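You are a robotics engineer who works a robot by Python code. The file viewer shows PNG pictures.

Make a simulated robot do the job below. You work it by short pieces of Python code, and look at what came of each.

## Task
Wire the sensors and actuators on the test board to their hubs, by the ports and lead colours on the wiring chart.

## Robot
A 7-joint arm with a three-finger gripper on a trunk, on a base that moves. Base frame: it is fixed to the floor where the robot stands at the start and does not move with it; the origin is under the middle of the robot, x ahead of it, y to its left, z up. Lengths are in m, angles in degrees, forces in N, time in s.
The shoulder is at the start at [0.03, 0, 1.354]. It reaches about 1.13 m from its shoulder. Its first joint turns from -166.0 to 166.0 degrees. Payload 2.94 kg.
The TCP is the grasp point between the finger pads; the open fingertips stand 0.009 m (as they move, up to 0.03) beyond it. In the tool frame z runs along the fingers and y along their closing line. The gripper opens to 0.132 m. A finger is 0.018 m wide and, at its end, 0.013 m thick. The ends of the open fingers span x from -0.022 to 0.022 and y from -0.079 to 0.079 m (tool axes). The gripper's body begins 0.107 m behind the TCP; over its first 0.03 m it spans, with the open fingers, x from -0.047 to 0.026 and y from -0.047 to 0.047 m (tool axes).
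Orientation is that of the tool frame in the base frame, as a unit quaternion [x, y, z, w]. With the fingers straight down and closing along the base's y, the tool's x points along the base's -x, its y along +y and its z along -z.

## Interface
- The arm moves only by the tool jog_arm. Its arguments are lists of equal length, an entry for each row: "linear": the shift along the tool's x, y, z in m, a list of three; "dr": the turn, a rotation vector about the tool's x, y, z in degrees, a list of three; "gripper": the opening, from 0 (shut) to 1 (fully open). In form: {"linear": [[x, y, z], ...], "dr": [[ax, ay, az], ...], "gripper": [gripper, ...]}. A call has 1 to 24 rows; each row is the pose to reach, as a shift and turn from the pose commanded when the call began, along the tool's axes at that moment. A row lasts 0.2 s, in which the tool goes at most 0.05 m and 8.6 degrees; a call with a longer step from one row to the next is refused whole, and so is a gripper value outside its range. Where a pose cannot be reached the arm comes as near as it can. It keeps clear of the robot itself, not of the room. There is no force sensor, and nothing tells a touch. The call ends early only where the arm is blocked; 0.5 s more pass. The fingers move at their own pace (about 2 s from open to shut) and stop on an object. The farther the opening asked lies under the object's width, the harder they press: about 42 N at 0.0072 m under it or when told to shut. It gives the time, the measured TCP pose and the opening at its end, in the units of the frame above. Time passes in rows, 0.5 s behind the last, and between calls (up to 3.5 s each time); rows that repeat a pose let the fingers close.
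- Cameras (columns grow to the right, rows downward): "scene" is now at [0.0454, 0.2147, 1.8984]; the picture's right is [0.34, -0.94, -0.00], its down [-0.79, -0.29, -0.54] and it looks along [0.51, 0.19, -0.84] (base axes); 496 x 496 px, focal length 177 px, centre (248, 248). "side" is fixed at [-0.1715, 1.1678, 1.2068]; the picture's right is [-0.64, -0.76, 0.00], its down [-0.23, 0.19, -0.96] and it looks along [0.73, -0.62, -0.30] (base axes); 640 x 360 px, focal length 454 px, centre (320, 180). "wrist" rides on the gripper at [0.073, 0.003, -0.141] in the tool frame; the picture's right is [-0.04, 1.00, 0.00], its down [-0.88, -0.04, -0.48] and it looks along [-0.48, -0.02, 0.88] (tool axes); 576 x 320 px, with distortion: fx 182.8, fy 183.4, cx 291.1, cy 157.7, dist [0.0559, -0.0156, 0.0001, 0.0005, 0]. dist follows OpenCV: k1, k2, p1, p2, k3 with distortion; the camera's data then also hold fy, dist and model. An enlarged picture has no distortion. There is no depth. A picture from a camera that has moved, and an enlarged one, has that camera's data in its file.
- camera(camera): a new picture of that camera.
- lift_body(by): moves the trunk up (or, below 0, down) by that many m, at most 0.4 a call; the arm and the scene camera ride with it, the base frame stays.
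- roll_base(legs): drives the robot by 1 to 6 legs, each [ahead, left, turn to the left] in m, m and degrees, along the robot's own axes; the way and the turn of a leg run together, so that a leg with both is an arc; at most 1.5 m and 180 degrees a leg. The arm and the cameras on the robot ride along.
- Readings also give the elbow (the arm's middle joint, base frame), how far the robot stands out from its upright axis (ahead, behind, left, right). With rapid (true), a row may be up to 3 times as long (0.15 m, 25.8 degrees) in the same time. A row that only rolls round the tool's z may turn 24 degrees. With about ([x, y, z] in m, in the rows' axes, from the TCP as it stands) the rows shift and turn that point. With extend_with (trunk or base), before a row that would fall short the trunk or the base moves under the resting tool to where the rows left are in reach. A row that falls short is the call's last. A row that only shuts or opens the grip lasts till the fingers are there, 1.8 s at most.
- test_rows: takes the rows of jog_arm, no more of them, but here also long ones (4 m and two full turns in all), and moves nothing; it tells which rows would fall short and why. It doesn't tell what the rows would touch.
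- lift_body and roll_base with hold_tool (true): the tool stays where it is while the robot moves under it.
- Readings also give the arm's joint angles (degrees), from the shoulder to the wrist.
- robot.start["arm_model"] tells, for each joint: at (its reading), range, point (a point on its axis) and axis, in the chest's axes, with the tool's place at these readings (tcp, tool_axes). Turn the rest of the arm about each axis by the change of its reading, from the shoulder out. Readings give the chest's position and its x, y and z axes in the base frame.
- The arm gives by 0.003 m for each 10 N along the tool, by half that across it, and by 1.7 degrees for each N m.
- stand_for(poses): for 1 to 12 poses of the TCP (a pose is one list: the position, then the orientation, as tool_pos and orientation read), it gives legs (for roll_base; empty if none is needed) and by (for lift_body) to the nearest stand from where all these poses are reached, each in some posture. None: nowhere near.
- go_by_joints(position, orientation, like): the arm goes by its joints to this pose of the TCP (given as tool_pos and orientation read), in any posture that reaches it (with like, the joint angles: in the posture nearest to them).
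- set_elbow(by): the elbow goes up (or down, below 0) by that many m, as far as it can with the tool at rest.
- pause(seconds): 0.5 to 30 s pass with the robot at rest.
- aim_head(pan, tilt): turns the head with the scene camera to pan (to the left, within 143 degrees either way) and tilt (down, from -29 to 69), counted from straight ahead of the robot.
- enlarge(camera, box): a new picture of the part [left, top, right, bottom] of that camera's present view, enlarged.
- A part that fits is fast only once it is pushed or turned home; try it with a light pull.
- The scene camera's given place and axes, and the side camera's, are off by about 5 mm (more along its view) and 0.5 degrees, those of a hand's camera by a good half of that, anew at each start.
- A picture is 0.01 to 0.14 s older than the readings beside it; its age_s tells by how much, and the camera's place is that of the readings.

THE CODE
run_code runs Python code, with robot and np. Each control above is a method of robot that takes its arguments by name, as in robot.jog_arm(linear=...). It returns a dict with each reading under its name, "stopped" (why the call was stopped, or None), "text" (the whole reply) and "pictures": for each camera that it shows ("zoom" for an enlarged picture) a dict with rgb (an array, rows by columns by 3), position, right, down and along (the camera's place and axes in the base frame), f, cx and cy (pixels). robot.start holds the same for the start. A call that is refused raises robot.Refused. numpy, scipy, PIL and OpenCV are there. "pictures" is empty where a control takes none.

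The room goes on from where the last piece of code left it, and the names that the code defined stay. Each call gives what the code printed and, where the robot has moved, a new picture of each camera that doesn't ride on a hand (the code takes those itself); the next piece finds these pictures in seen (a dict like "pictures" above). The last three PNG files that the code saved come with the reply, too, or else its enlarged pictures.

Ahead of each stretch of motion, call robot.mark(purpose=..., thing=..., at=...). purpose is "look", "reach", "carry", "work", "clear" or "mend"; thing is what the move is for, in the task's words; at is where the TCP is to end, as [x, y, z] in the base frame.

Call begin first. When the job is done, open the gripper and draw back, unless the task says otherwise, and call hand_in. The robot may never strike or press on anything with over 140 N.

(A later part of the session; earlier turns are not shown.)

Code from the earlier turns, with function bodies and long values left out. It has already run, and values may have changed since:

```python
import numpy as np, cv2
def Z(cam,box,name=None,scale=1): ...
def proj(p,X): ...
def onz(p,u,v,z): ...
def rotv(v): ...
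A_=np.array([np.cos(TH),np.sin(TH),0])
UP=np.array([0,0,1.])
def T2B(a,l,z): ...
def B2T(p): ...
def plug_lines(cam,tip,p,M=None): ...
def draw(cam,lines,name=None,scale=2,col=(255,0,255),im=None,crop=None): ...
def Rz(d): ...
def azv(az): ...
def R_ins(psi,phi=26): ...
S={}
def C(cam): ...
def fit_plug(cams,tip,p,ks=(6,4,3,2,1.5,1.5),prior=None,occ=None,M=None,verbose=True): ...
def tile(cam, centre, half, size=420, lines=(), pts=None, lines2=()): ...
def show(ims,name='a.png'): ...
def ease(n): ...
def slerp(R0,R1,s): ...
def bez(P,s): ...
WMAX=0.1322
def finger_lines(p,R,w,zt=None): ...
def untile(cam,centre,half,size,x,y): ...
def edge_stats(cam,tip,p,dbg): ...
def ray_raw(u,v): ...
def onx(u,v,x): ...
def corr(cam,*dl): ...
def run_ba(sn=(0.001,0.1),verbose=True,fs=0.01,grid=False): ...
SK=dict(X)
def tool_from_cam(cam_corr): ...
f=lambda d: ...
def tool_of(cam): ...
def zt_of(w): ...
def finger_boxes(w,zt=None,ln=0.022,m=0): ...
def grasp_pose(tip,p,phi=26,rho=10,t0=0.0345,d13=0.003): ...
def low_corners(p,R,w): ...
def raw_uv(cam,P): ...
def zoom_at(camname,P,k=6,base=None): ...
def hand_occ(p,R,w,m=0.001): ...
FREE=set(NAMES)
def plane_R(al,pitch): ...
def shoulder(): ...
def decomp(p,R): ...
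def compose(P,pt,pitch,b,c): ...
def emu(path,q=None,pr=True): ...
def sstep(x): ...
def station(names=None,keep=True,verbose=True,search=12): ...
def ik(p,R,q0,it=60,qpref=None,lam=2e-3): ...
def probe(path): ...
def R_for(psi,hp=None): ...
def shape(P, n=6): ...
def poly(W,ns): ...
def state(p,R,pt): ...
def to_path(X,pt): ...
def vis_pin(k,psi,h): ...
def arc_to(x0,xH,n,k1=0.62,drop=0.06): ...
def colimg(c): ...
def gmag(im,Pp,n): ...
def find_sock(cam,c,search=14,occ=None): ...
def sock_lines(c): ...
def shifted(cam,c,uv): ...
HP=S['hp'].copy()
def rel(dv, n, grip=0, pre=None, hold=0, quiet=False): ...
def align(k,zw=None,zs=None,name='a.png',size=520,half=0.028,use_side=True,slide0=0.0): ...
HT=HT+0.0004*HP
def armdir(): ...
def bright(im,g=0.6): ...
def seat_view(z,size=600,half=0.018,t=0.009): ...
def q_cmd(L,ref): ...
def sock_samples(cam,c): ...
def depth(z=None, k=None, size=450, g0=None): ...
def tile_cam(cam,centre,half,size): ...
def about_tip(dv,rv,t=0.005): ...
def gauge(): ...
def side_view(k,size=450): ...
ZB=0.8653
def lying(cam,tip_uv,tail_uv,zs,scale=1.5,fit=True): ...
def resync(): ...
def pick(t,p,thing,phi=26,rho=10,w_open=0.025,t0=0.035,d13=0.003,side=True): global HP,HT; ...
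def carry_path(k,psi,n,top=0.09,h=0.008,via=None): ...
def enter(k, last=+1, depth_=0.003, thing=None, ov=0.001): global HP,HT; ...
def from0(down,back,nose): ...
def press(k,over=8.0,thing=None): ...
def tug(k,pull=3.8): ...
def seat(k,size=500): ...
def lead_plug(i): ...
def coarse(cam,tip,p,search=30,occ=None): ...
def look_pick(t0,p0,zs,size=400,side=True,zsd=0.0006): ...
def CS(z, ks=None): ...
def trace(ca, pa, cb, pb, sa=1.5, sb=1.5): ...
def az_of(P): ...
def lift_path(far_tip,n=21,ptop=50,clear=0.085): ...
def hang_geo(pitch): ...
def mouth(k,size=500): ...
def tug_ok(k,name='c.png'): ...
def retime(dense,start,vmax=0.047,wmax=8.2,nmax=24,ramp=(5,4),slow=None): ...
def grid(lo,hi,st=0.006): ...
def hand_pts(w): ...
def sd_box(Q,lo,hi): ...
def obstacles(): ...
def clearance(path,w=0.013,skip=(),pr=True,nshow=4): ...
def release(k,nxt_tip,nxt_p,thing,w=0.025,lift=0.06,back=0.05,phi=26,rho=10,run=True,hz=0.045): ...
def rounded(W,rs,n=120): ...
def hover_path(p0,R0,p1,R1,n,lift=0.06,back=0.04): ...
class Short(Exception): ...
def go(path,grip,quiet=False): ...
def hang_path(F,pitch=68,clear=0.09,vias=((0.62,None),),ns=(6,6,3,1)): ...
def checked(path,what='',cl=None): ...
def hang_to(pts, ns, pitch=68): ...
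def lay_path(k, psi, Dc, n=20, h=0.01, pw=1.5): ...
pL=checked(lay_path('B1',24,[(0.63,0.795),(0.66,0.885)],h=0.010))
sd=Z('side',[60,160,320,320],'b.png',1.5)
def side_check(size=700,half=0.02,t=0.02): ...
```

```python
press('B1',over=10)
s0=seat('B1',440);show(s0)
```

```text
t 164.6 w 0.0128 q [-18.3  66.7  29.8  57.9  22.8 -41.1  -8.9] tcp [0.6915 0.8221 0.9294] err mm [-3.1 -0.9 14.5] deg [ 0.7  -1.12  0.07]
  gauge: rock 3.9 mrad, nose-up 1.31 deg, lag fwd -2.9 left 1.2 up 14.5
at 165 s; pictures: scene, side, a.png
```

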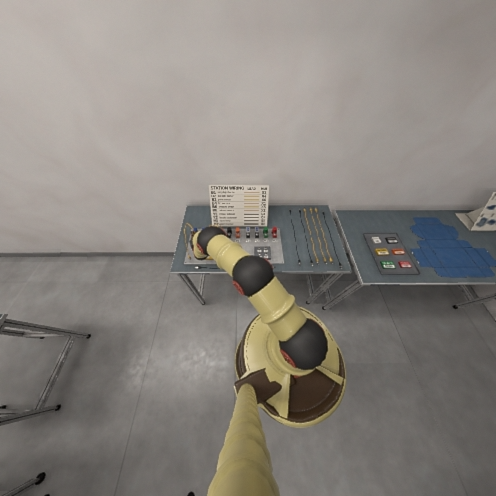

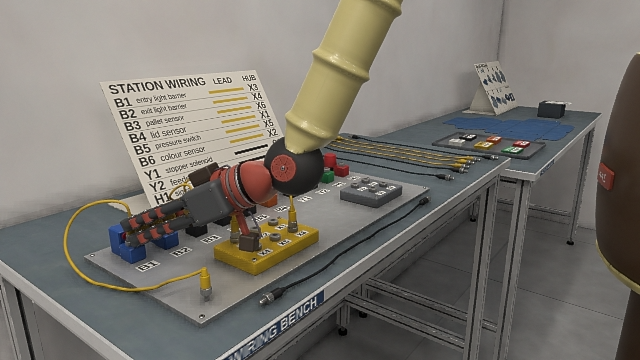

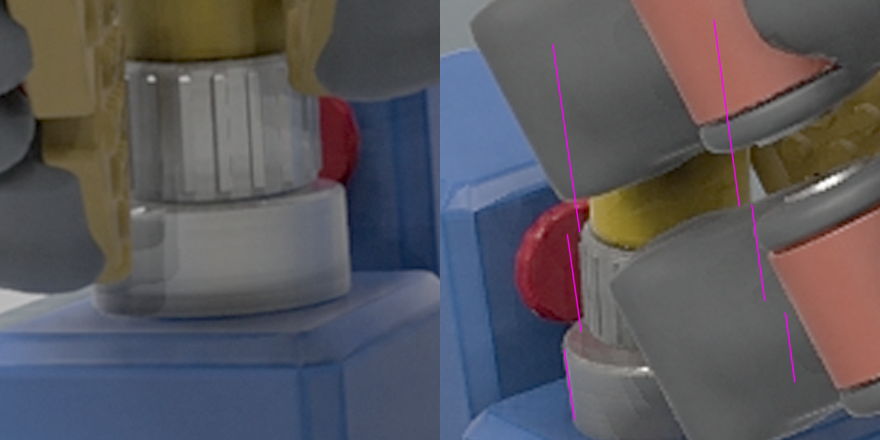

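```python
print(tug_ok('B1'))
P_=T2B(0.532,0.84,ZB)
zs=zoom_at('side',P_+0.024*UP,6);cs=C(zs);o=coarse(cs,P_,-UP,30);t0_=onz(cs,*(proj(cs,P_)+o),ZB)
tS,pS,dbg=fit_plug([cs],t0_,-UP,prior=lambda t,q:np.r_[(t[2]-ZB)/0.0002,q[:2]/0.02]);print(B2T(tS).round(4),B2T(pS).round(3))
show([tile(cs,tS+0.03*UP,0.04,480,lines=plug_lines(cs,tS,pS))])
```

```text
t 165.6 w 0.0128 q [-18.4  66.   30.2  58.5  23.  -41.4  -8.8] tcp [0.6936 0.8234 0.9292] err mm [-3.4 -2.   1.4] deg [-0.16  0.5  -0.23]
  gauge: rock 7.6 mrad, nose-up -0.48 deg, lag fwd -3.9 left 0.7 up 1.4
rose: reading -0.1 mm, picture -0.1 mm
True
  fit sd mm [0.38 0.19 0.2 ] deg [0.52 0.28] n/med [(106, 0.29)]
[0.5304 0.8419 0.8653] [ 0.008 -0.006 -1.   ]
at 166 s; pictures: scene, side, c.png, a.png
```

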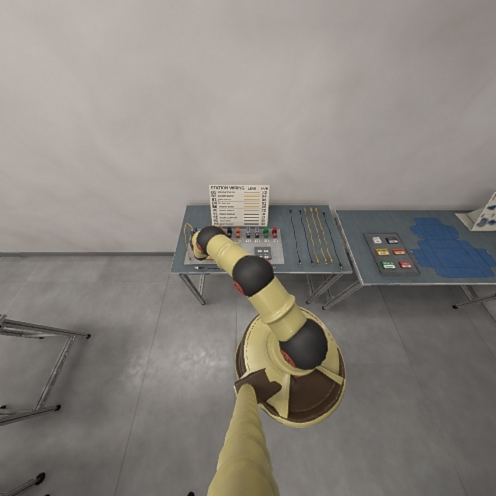

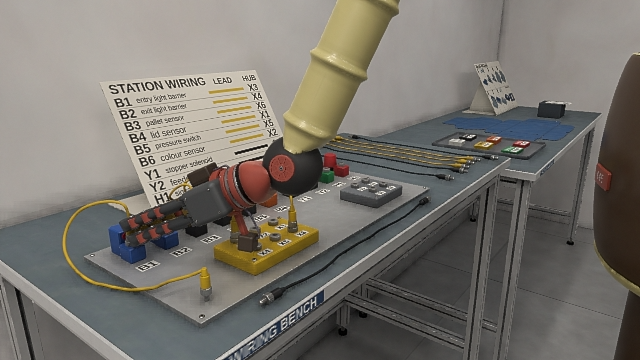

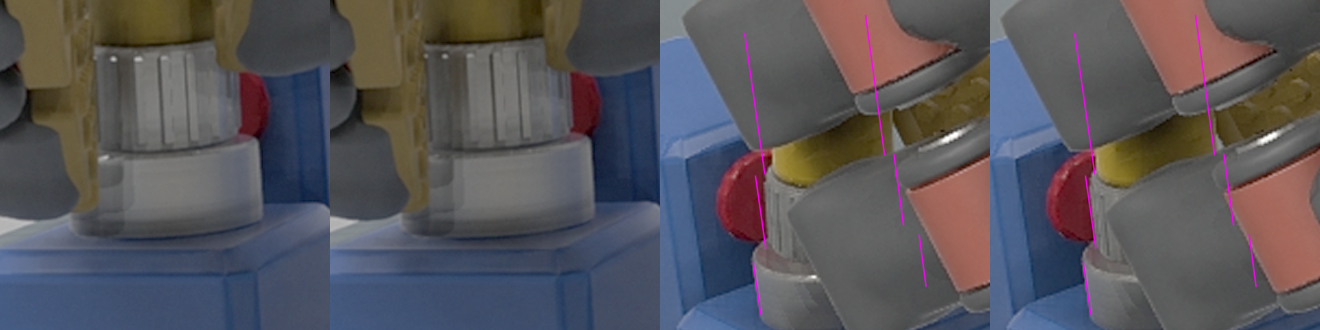

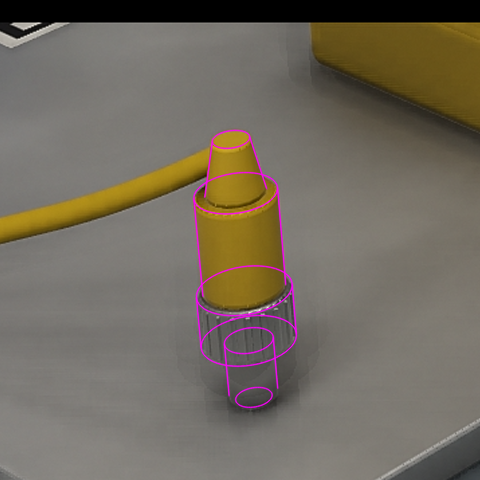

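```python
z1=CS(zoom_at('scene',tS+0.04*UP,6));z2=C(zoom_at('side',tS+0.045*UP+0.02*A_,6))
show([bright(tile(z1,tS+0.03*UP+0.02*A_,0.07,560),0.8),bright(tile(z2,tS+0.045*UP,0.022,560),0.8)])
```

```text
at 166 s; pictures: a.png
```

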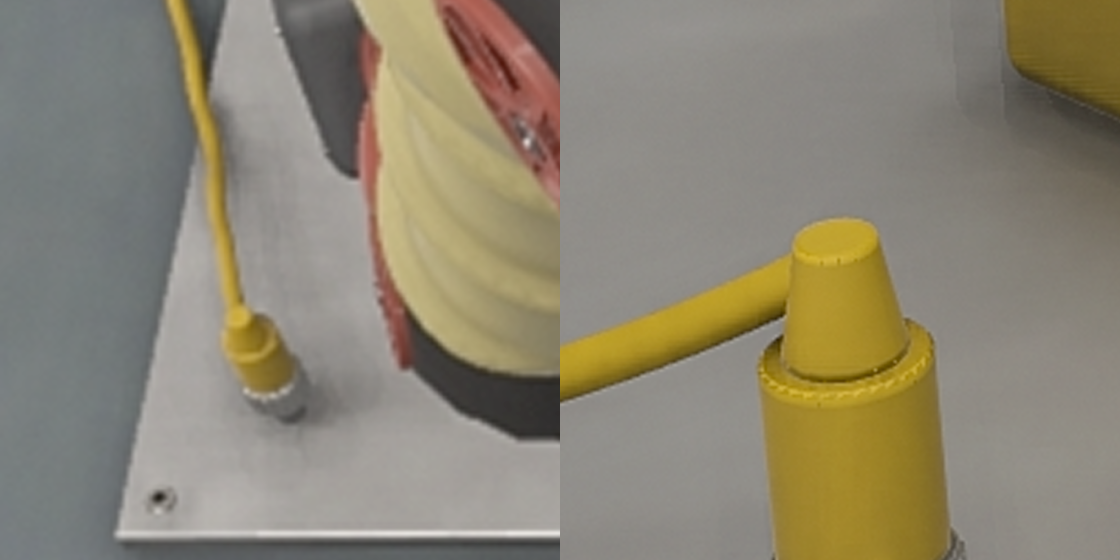

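```python
def upright_pose(tip,psi,phi=30,t0=0.0345,d13=0.0035,p=-UP):
    f=np.radians(phi);pt=np.array([np.cos(f),0,np.sin(f)]);nt=np.array([-np.sin(f),0,np.cos(f)]);tip_t=np.array([-0.009,0,zt_of(0.0145)])-d13*nt+t0*pt
    R=R_ins(psi,phi);R=rotv(np.cross(-UP,p))@R;return tip-R@tip_t,R,tip_t,pt
def free_path(p0,R0,p1,R1,W,rs,ft=np.array([0,0,0.03]),k0=0.02,k1=0.03):
    Ps,u=rounded([p0+R0@ft]+list(W)+[p1+R1@ft],rs,80);out=[]
    for P,x in zip(Ps,u):
        R=slerp(R0,R1,sstep((x-k0)/(u[-1]-k0-k1)));out.append((P-R@ft,R))
    return out
D=11-S['in0']['depth']*1e3;pn,Rn=from0(D,0,0);gp,gR,tip_t,pt=upright_pose(tS,32);pre=gp-0.028*gR[:,2]
ft=np.array([0,0,0.03]);Pa=pn+Rn@ft;Pb=pre+gR@ft;h=azv(24)
dense=free_path(pn,Rn,pre,gR,[Pa-0.035*h+0.022*UP,Pa-0.06*h+0.05*UP,np.r_[(Pb-0.012*azv(32))[:2],0.972]],[0.02,0.04,0.04])
pa=retime(dense,(pn,Rn),vmax=0.035,ramp=(5,4));checked([(pn,Rn),(pn,Rn)]+pa);clearance(pa,0.026,skip=('plugB1','ringB1','blkB1'))
print(np.array([B2T(p+R@ft) for p,R in pa[1::2]]).round(3))
robot.mark(purpose='clear',thing='plug in B1',at=pn.tolist());go([(pn,Rn),(pn,Rn)],[0,0.026/WMAX],quiet=True);FREE.discard('B1')
robot.mark(purpose='reach',thing='free plug of the B1 lead',at=pre.tolist());go(pa,0.026/WMAX)
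def look_up(t0,size=400):
    zs=zoom_at('side',t0+0.024*UP,6);cs=C(zs);zw=zoom_at('wrist',t0+0.02*UP,4);cw=C(zw);p,R=tool_of(cw);occ=hand_occ(p,R,S['w'])
    t,pp,_=fit_plug([cs],t0,-UP,occ=occ,prior=lambda t,q:np.r_[(t[2]-ZB)/0.0002,q[:2]/0.02,(t-t0)[:2]/0.002],verbose=False)
    o=coarse(cw,t,pp,30,occ);dist=(t+0.02*UP-cw['position'])@cw['along'];cw=corr(cw,np.r_[-o*dist/cw['f'],0,0,0,0]);p,R=tool_of(cw)
    t2,p2,_=fit_plug([cw],t,pp,occ=hand_occ(p,R,S['w']),ks=(3,2,1.5),prior=lambda a,q:np.r_[(a-t)/0.002,(q-pp)/0.02],verbose=False)
    S['fp'],S['fR']=p-(t2-t),R;print('plug',B2T(t).round(4),B2T(pp).round(3),'depth by size',(B2T(t2-t)*1e3).round(1),'hand-cmd',(B2T(S['fp']-S['cp'])*1e3).round(1))
    show([tile(cw,t2+0.022*UP,0.04,size,lines=plug_lines(cw,t2,p2))[::-1,::-1],tile(cs,t+0.03*UP,0.05,size,lines=plug_lines(cs,t,pp),lines2=finger_lines(S['fp'],S['fR'],S['w']))]);return t,pp
tS,pS=look_up(tS,560)
```

```text
15 [0.033 2.079] every row is in reach
clear: fingers-devB1 6 mm @0; body-plugX1 7 mm @0; fingers-plugX1 12 mm @1; camera-hubX 12 mm @0
[[0.712 0.832 0.918]
 [0.681 0.818 0.945]
 [0.621 0.815 0.964]
 [0.555 0.819 0.969]
 [0.505 0.825 0.944]
 [0.509 0.829 0.909]]
t 170.5 w 0.0262 q [-29.1  49.5  44.1  79.2  20.5 -53.5  -2.7] tcp [0.4841 0.8127 0.9253] err mm [-3.6 -2.5  4.8] deg [-0.07  0.13  0.26]
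plug [0.5305 0.8419 0.8653] [ 0.011 -0.006 -1.   ] depth by size [ 1.5  1.2 -0.7] hand-cmd [-3.8 -2.3  2.7]
at 170 s; pictures: scene, side, a.png
```

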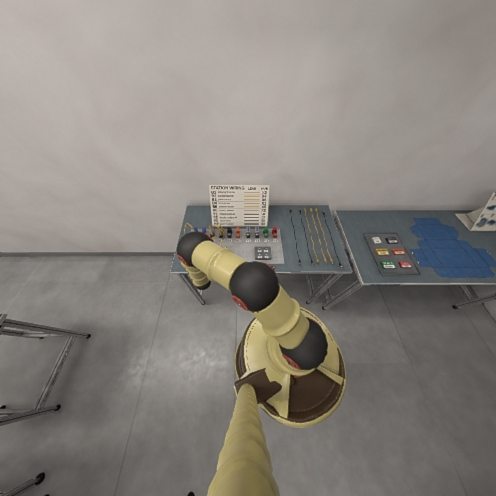

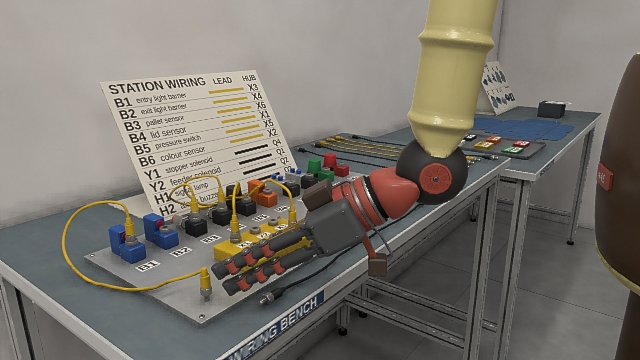

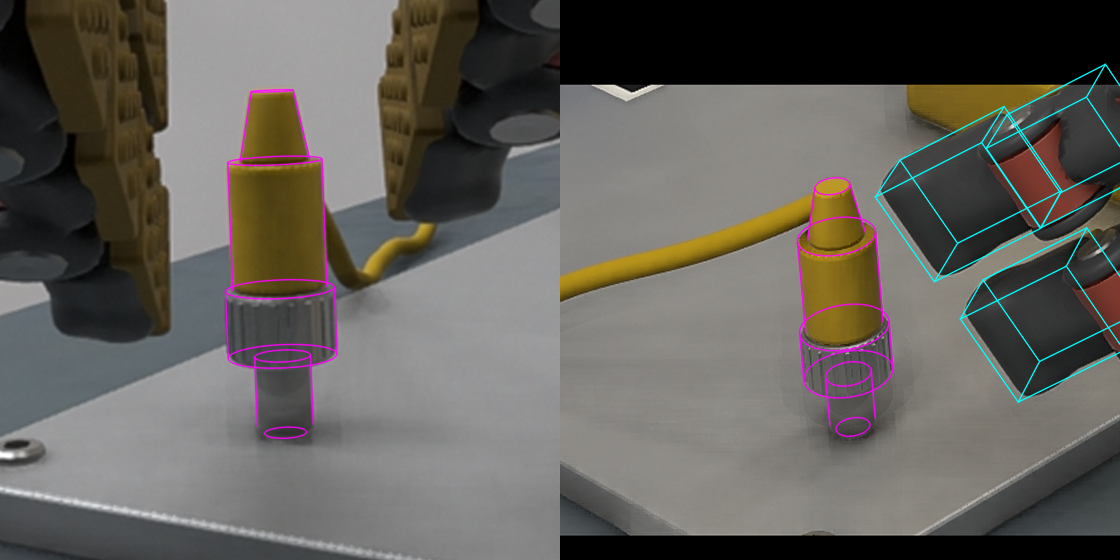

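```python
def pick_up(t,thing,psi=32,phi=30):
    global HT,HP
    resync();gp,gR,tip_t,pt=upright_pose(t,psi,phi)
    path=[(bez([S['cp'],gp-0.018*gR[:,2],gp],s_),slerp(S['cR'],gR,s_)) for s_ in ease(5)]+[(gp,gR)]
    robot.mark(purpose='reach',thing=thing,at=gp.tolist());go(path,[0.026/WMAX]*5+[0])
    zs=zoom_at('side',t+0.024*UP,6);cs=C(zs);zw=zoom_at('wrist',t+0.02*UP,6);cw=C(zw);p,R=tool_of(cw)
    t2,p2,_=fit_plug([cw],p+R@tip_t,R@pt,occ=hand_occ(p,R,S['w']),ks=(12,8,5,3,2,1.5),prior=lambda a,q:np.r_[(R.T@(a-p)-tip_t)/0.0015,(R.T@q-pt)/0.03],verbose=False)
    HT,HP=R.T@(t2-p),R.T@p2;print('in hand',(HT*1e3).round(1),HP.round(3),'plan',(tip_t*1e3).round(1),pt.round(3))
    t3,p3,_=fit_plug([cs],t,-UP,occ=hand_occ(gp,gR,S['w']),prior=lambda a,q:np.r_[(a[2]-ZB)/0.0003,q[:2]/0.05,(a-t)[:2]/0.002],verbose=False);print('side',(B2T(t3-t)*1e3).round(1),B2T(p3).round(3),B2T(p2).round(3))
    show([tile(cw,t2+0.022*UP,0.03,440,lines=plug_lines(cw,t2,p2))[::-1,::-1],tile(cs,t+0.025*UP,0.035,440,lines=plug_lines(cs,t3,p3))])
pick_up(tS,'free plug of the B1 lead')
```

```text
t 173.1 w 0.0136 q [-28.3  53.7  42.   74.3  20.7 -51.   -3.4] tcp [0.509  0.8287 0.9107] err mm [0.6 0.7 4.3] deg [ 0.26  0.14 -0.31]
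in hand [22.9 -0.6 45.4] [ 0.888 -0.02   0.46 ] plan [22.6  0.  43.3] [0.866 0.    0.5  ]
side [-0.4 -0.3  0. ] [-0.006 -0.023 -1.   ] [-0.031 -0.036 -0.999]
at 173 s; pictures: scene, side, a.png
```

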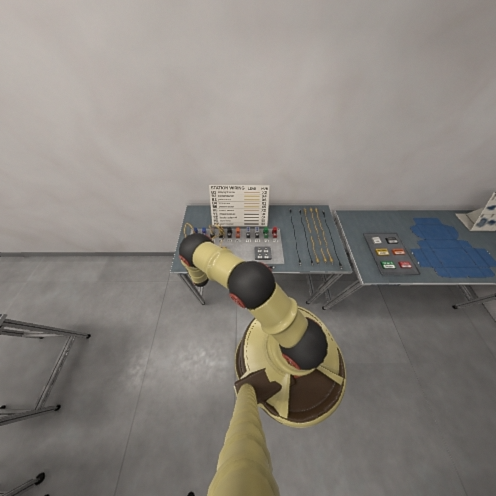

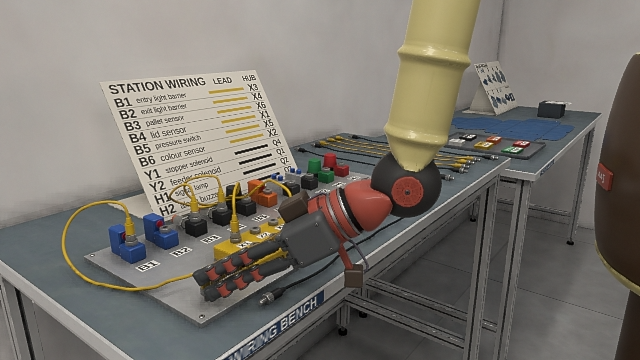

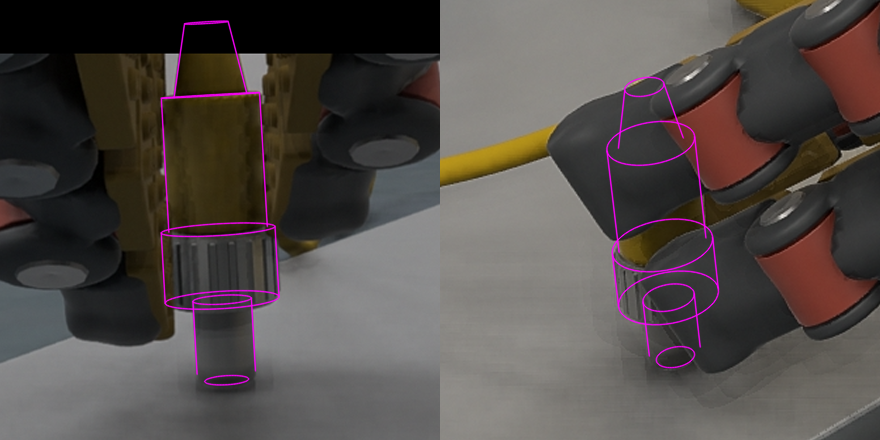

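```python
zw=zoom_at('wrist',tS+0.02*UP,5);cw=C(zw);cs=C(zoom_at('side',tS+0.024*UP,6));p,R=tool_of(cw)
t3,p3,_=fit_plug([cs],tS,-UP,occ=hand_occ(S['cp'],S['cR'],S['w']),prior=lambda a,q:np.r_[(a[2]-ZB)/0.0003,q[:2]/0.05,(a-tS)[:2]/0.002],verbose=False)
hp3=R.T@p3;t2,p2,_=fit_plug([cw],p+R@tip_t,p3,occ=hand_occ(p,R,S['w']),ks=(8,5,3,2,1.5),prior=lambda a,q:np.r_[(R.T@(a-p)-tip_t)/0.0007,(R.T@q-hp3)/[0.004,0.03,0.004]],verbose=False)
HT,HP=R.T@(t2-p),R.T@p2;print((HT*1e3).round(1),HP.round(3),hp3.round(3))
psi=65;R1=R_for(psi);P1=SK['X3']+0.008*UP;p1=P1-R1@HT;h=azv(psi);P0=S['cp']+S['cR']@HT
dense=free_path(S['cp'],S['cR'],p1,R1,[np.r_[P0[:2],1.01],np.r_[(P1-0.045*h-0.01*A_)[:2],1.015],P1-0.035*h+0.004*UP],[0.06,(0.05,0.035),0.022],ft=HT,k0=0.06,k1=0.15)
pa=retime(dense,(S['cp'],S['cR']),vmax=0.034,ramp=(3,6));checked(pa);o=emu(pa);clearance(pa,0.0136)
print(np.array([B2T(p+R@HT) for p,R in pa[1::2]]).round(3))
```

```text
[23.1 -0.6 44. ] [ 0.874 -0.015  0.485] [ 0.874 -0.022  0.485]
 19 [0.034 5.484] every row is in reach
max dq [ 7.  5.  1.  4. 13.  2.  3.] min [-28.  33.  37.  78. -65. -57.  -4.] max [ 16.  56.  41.  95.  20. -47.  13.] end [ 12.  52.  37.  80. -61. -56.  11.   0.] err 0.0
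clear: fingers-plugX6 6 mm @18; fingers-board 12 mm @0; fingers-ringX3 17 mm @18; fingers-table 20 mm @0
[[0.531 0.842 0.887]
 [0.531 0.842 0.952]
 [0.536 0.811 1.006]
 [0.546 0.749 1.012]
 [0.556 0.686 1.013]
 [0.566 0.621 1.011]
 [0.578 0.602 0.956]
 [0.589 0.616 0.911]
 [0.598 0.635 0.907]]
at 173 s; pictures: scene, side, 456_zoom.png, 457_zoom.png
```

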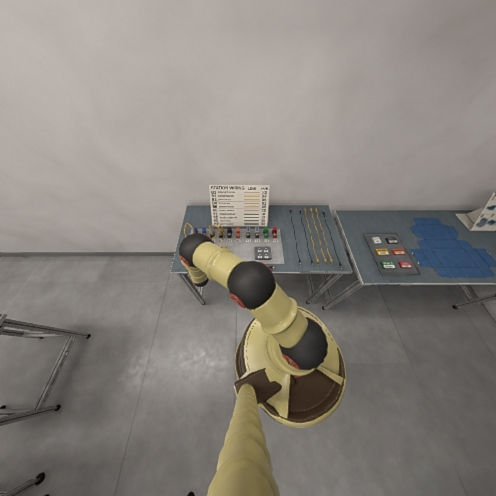

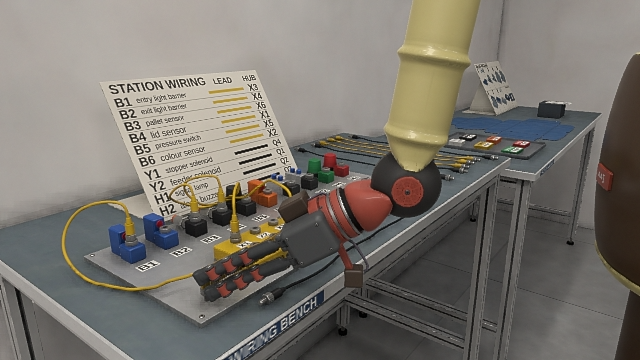

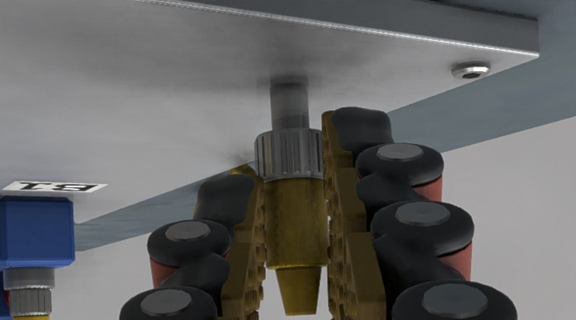

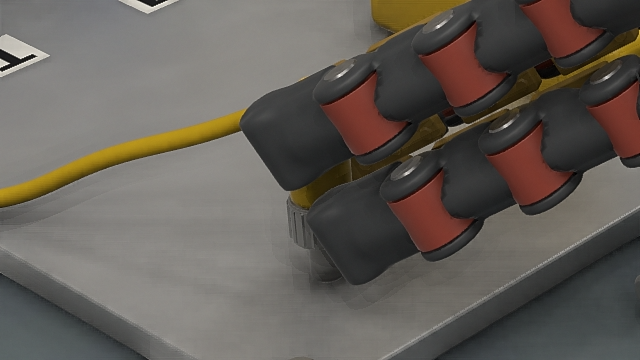

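```python
psi=75;R1=R_for(psi);p1=P1-R1@HT;h=azv(psi)
dense=free_path(S['cp'],S['cR'],p1,R1,[np.r_[P0[:2],1.035],np.r_[(P1-0.05*h-0.008*A_)[:2],1.04],P1-0.035*h+0.004*UP],[0.07,(0.06,0.045),0.022],ft=HT,k0=0.06,k1=0.17)
pa=retime(dense,(S['cp'],S['cR']),vmax=0.034,ramp=(3,6));checked(pa);o=emu(pa);clearance(pa,0.0136);clearance([(p1-0.019*UP,R1)],0.021)
robot.mark(purpose='carry',thing='plug of the B1 lead, to X3',at=pa[-1][0].tolist())
go(pa,0);gauge()
t,pp=align('X3',size=500,half=0.026,slide0=-0.002)
sd=Z('side',[110,150,370,300],'b.png',1.5)
```

```text
21 [0.033 6.229] every row is in reach
max dq [ 7.  5.  1.  3. 15.  2.  4.] min [-28.  31.  34.  75. -82. -58.  -4.] max [ 19.  56.  40.  95.  20. -46.  22.] end [ 15.  55.  34.  75. -76. -56.  18.   0.] err 0.0
clear: fingers-plugX6 12 mm @20; fingers-board 12 mm @0; fingers-ringX3 17 mm @20; fingers-table 20 mm @0
clear: fingers-hubX 5 mm @0; fingers-ringX3 5 mm @0; fingers-plugX6 5 mm @0; fingers-ringX6 11 mm @0
t 178.4 w 0.0136 q [ 14.   53.6  36.1  75.6 -75.1 -56.6  16.7] tcp [0.5912 0.6125 0.9486] err mm [-0.4  1.5  0.7] deg [ 0.15 -0.12  0.13]
  gauge: rock 5.8 mrad, nose-up 0.14 deg, lag fwd -0.2 left 1.5 up 0.7
in hand [23.7 -0.5 43.5] [ 0.88  -0.01   0.475] shift [ 0.6  0.1 -0.5] sock ok 0.92
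side: slide -1.9 mm dz 0.0 score 4.74 (median 1.92), n 84
tip - socket (a,l,z) mm [-1.48  1.29  7.19] lean deg [-0.3 -0.4] hand - cmd [-1.3  1.8 -0.6]
at 178 s; pictures: scene, side, a.png, b.png
```

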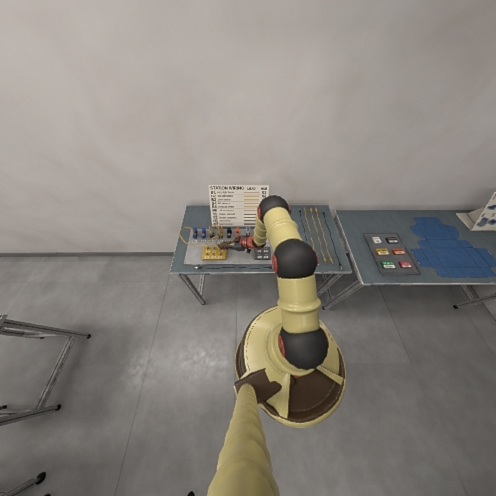

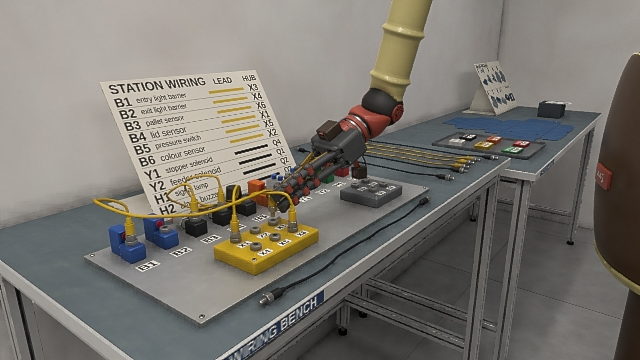

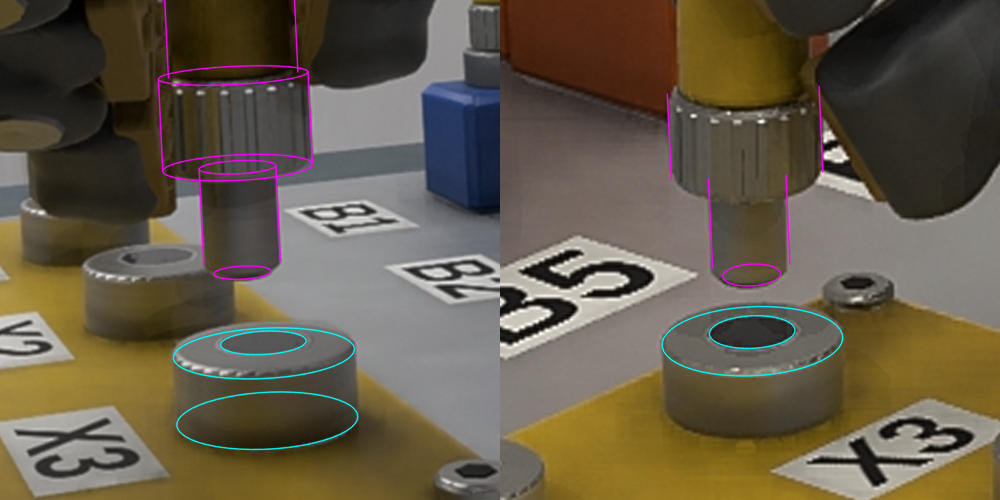

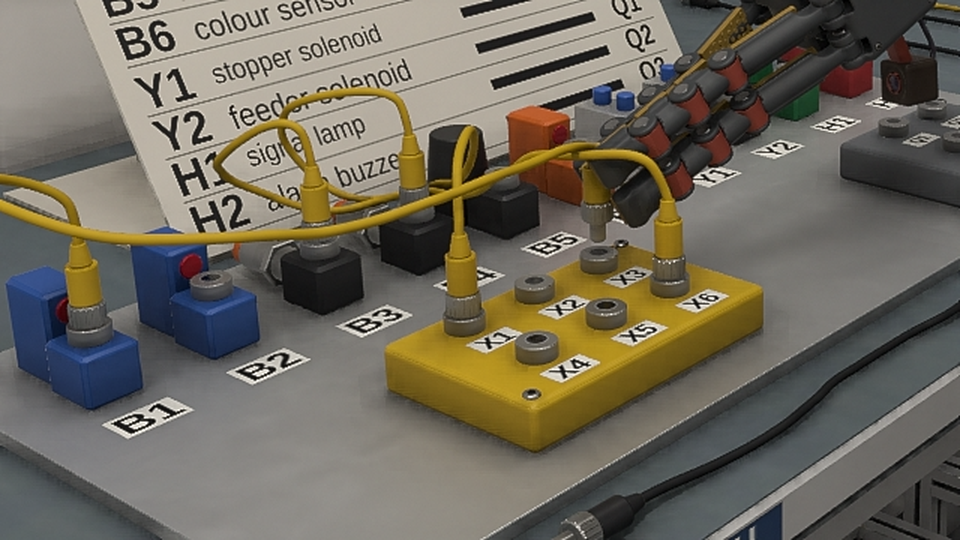

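```python
import inspect
enter('X3',last=+1,thing="yellow lead's plug into X3")
show(mouth('X3'),'a.png')
```

```text
aim fwd 1.2 left -1.5 (asked -0.7)
t 179.9 w 0.0136 q [ 14.2  54.9  36.   74.6 -75.3 -56.9  16.6] tcp [0.5931 0.611  0.9409] err mm [0.2 0.5 3.2] deg [ 0.32 -0.21  0.14]
  gauge: rock 5.6 mrad, nose-up 0.25 deg, lag fwd 0.3 left 0.5 up 3.2
at 180 s; pictures: scene, side, a.png
```

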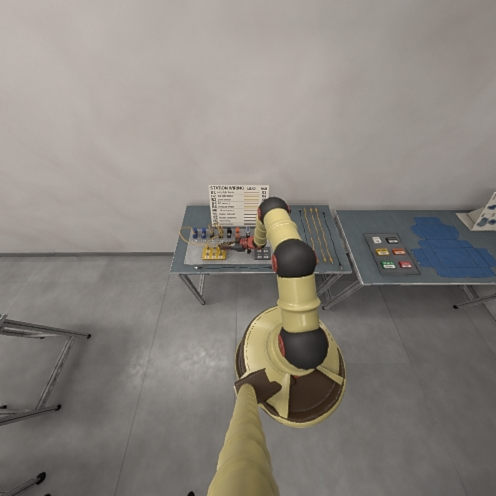

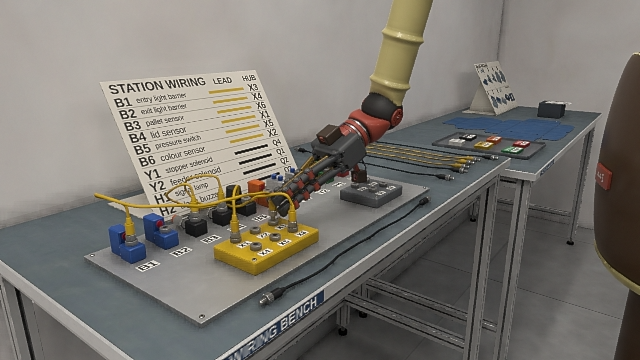

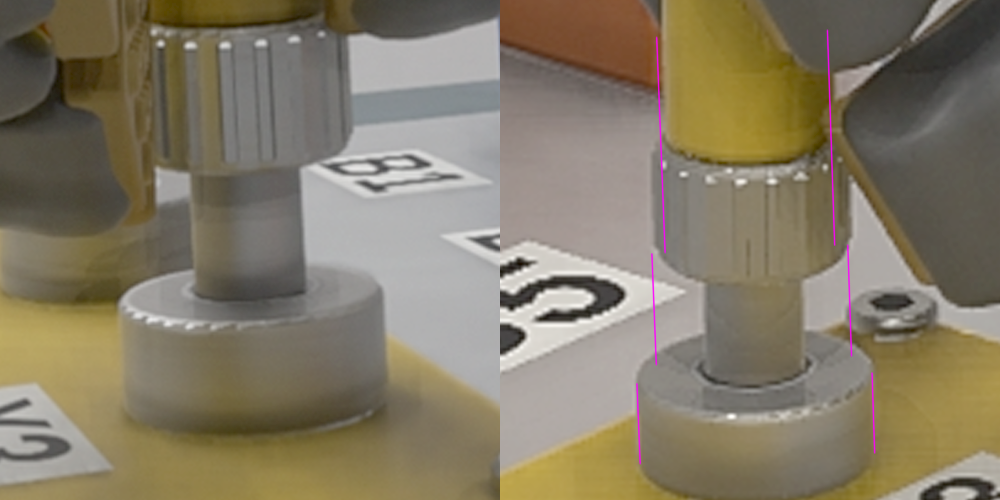

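```python
press('X3',over=8,thing="yellow lead's plug into X3")
show(seat('X3'),'a.png')
```

```text
t 182.0 w 0.0136 q [ 14.   56.2  36.   73.6 -74.6 -56.6  16.1] tcp [0.5929 0.6121 0.93  ] err mm [2.6 1.5 7.8] deg [ 0.82 -0.74 -0.22]
  gauge: rock 4.5 mrad, nose-up 0.85 deg, lag fwd 2.8 left 1.1 up 7.8
at 182 s; pictures: scene, side, a.png
```

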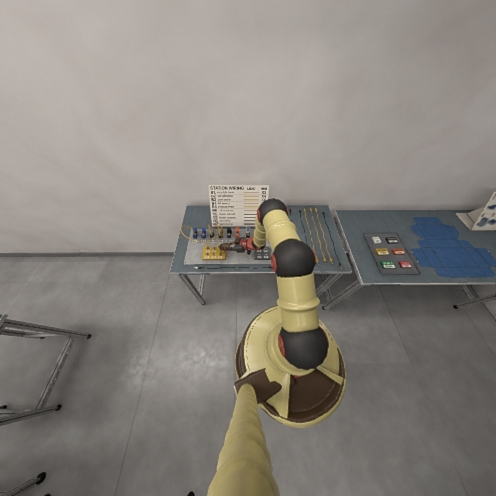

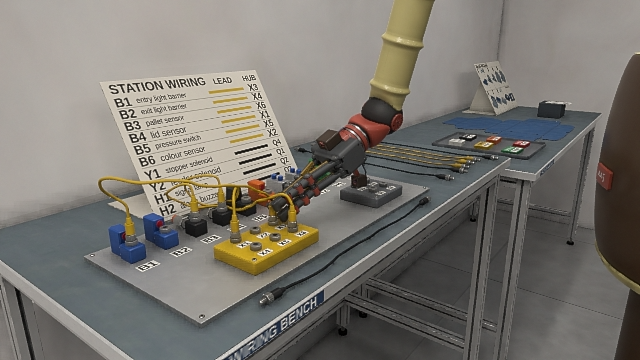

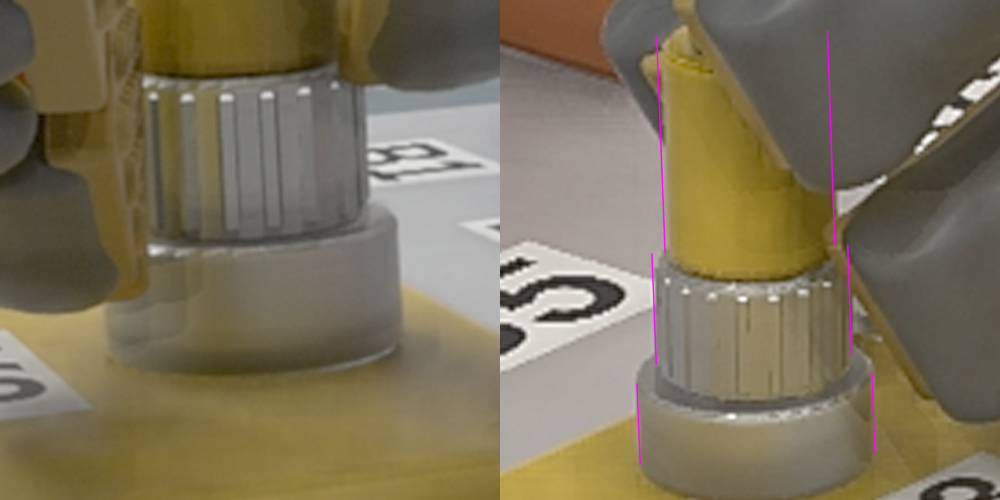

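```python
print(tug_ok('X3'))
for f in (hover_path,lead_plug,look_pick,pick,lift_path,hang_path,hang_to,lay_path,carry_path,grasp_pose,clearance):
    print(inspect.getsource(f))
```

```text
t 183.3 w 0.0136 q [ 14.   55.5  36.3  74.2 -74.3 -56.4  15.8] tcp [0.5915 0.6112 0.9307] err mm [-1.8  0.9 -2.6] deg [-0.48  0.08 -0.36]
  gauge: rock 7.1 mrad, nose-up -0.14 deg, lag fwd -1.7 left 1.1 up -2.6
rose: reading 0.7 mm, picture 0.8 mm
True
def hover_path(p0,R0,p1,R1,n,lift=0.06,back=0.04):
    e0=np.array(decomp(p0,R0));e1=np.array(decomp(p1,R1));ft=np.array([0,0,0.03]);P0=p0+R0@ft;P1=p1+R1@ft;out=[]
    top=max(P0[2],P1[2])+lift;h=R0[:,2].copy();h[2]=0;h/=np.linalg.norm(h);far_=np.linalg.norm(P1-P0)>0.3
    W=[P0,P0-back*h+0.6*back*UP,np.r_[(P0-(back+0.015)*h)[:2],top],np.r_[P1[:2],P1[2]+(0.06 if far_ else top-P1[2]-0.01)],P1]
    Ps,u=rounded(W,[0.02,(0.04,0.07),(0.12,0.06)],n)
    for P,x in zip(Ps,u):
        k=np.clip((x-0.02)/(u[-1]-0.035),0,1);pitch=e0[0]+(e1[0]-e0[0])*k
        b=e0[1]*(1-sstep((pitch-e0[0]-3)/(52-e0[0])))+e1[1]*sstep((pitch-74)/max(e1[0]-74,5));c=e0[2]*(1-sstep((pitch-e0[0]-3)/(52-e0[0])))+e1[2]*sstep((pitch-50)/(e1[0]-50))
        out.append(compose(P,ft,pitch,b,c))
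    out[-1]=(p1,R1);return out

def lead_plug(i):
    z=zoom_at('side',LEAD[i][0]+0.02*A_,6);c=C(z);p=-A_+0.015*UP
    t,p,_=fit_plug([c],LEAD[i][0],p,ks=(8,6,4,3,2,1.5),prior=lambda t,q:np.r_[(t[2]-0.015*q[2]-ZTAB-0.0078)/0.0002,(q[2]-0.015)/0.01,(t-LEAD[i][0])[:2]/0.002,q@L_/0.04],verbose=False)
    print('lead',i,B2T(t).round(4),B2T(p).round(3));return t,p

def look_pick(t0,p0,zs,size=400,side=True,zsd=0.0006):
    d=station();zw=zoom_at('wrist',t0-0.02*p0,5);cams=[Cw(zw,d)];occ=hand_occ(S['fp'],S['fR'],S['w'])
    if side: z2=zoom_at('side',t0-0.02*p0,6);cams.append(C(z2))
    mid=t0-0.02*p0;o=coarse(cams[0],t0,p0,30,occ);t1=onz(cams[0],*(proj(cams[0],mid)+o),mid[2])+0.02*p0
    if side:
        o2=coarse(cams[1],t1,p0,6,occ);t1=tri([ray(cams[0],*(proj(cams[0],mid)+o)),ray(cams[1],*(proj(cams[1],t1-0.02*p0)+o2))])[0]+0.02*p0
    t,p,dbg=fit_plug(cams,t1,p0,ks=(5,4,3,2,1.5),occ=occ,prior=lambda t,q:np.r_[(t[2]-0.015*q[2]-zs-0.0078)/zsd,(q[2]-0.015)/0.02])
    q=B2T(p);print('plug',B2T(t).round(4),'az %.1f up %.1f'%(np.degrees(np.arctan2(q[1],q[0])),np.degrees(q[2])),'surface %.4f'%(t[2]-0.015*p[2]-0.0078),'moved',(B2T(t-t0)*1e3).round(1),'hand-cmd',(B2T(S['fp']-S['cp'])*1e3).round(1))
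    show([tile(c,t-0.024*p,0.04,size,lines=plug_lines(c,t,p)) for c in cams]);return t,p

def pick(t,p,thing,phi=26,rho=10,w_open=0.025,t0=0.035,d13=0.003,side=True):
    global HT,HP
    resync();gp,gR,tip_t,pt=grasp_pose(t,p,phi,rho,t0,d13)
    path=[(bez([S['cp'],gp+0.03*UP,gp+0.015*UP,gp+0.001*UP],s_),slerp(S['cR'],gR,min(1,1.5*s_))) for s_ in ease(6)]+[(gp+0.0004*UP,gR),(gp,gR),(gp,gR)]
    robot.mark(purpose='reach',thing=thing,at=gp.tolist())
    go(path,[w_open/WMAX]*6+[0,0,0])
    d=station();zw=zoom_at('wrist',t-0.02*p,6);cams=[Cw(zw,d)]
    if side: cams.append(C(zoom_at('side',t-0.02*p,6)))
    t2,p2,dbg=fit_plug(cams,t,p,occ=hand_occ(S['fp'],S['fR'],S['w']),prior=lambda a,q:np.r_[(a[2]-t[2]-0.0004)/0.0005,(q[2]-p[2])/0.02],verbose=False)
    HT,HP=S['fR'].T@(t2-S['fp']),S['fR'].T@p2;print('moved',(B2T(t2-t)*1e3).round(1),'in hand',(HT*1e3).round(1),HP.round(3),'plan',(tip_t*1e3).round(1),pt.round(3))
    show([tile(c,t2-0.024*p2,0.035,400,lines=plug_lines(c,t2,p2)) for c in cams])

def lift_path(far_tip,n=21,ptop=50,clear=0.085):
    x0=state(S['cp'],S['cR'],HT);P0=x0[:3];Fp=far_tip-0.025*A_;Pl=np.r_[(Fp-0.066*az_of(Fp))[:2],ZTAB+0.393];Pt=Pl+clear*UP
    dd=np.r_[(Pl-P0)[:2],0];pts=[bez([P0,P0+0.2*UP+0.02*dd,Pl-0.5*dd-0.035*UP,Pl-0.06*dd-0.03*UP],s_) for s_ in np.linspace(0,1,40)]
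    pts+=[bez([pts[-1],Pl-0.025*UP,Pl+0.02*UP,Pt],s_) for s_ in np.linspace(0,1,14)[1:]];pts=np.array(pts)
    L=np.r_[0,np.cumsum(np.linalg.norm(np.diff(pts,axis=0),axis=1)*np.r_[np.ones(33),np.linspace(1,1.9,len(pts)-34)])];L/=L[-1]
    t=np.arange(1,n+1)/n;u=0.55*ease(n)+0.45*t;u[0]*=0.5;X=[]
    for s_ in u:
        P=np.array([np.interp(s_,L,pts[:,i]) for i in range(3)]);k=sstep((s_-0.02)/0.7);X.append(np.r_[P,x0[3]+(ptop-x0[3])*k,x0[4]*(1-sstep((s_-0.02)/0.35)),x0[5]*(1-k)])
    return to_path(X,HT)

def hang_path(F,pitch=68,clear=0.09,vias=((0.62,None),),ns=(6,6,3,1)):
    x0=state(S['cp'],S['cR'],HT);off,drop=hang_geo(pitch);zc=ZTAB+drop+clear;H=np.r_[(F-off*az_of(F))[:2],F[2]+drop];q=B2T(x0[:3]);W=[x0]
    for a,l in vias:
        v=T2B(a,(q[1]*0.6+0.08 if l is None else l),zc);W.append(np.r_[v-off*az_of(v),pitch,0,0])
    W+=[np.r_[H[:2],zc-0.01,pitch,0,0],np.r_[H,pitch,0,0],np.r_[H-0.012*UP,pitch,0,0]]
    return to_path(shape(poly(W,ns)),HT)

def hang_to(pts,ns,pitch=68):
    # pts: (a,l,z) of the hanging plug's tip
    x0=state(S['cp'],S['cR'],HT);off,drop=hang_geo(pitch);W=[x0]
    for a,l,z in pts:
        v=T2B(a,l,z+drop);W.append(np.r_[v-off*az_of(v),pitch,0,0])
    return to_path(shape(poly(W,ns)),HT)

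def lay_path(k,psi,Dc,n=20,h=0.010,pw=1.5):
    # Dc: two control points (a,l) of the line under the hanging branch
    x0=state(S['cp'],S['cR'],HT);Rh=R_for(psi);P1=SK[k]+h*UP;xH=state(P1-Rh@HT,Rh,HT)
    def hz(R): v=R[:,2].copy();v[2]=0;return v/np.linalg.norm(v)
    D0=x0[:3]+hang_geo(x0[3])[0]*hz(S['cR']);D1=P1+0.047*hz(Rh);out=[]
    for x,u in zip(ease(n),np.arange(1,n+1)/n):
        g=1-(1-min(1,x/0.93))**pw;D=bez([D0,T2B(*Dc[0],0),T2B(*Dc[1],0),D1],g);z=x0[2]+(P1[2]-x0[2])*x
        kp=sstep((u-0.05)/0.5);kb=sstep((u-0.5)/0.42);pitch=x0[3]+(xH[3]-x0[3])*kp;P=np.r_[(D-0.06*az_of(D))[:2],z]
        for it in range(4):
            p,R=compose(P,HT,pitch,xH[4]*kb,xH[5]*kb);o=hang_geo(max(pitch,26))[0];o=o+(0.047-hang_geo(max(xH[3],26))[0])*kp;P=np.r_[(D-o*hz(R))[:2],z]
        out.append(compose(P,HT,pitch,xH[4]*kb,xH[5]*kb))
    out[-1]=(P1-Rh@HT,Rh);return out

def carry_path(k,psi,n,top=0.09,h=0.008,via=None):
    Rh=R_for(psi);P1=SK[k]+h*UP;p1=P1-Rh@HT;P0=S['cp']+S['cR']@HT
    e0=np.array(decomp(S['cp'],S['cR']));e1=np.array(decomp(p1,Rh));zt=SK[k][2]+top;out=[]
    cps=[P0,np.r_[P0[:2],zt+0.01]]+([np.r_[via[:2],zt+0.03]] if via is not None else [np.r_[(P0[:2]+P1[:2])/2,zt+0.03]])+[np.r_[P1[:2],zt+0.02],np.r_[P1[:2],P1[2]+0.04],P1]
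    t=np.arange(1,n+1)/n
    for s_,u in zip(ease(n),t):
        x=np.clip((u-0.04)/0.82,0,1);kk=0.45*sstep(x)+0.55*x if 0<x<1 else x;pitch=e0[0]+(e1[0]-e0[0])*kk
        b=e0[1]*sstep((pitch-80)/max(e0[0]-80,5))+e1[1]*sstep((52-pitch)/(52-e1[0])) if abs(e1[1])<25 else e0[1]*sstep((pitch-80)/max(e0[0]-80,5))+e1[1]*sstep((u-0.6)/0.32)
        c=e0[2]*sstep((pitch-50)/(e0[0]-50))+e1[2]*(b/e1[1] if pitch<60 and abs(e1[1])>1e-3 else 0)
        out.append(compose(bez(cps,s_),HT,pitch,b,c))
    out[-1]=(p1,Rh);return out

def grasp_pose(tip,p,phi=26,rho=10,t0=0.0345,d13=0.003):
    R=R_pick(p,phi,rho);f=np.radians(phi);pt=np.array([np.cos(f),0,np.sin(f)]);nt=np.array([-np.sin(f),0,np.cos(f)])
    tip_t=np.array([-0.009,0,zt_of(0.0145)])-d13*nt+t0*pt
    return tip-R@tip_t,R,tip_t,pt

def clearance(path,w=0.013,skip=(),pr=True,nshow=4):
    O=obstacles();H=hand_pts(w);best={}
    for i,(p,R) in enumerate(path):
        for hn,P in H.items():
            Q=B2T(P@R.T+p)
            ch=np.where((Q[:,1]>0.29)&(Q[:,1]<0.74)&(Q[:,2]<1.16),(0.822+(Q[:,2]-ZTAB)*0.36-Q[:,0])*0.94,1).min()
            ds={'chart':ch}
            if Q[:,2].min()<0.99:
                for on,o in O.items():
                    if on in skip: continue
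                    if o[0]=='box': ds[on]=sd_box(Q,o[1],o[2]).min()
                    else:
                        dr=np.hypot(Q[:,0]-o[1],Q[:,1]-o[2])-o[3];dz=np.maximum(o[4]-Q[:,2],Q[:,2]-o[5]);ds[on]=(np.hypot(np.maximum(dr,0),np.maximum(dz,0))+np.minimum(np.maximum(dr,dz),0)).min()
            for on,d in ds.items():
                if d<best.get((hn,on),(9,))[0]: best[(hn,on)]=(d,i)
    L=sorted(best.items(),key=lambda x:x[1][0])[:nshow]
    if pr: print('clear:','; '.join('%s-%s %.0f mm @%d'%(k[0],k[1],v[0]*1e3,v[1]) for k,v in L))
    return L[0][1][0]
at 184 s; pictures: scene, side, c.png
```

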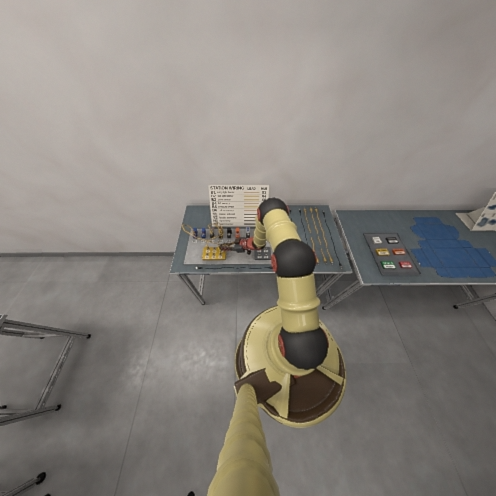

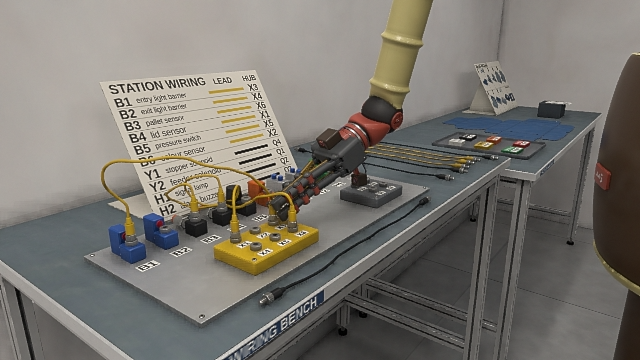

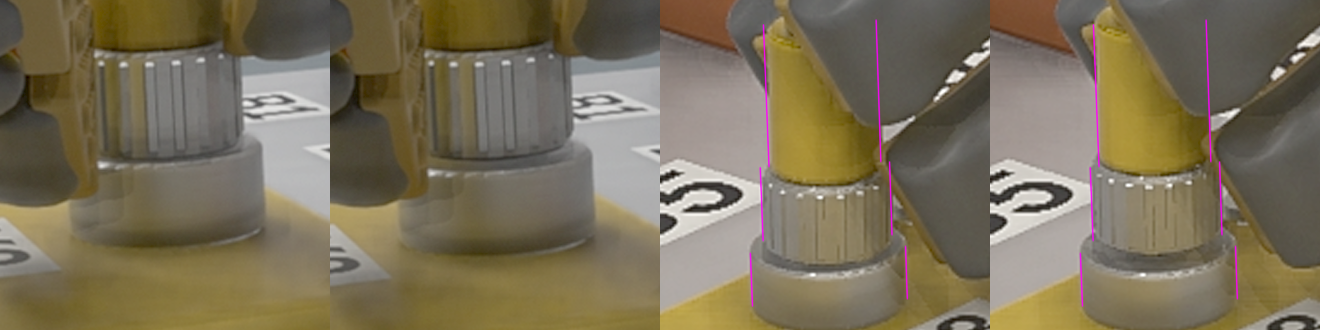

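```python
a=Z('side',[200,130,400,243],'a.png',1.6)
w=robot.camera(camera='wrist')['pictures']['wrist']
from PIL import Image
Image.fromarray(w['rgb']).rotate(180).resize((1152,640),Image.LANCZOS).save('b.png')
s=Z('scene',[180,205,280,275],'c.png',1.6)
```

```text
at 184 s; pictures: a.png, b.png, c.png
```

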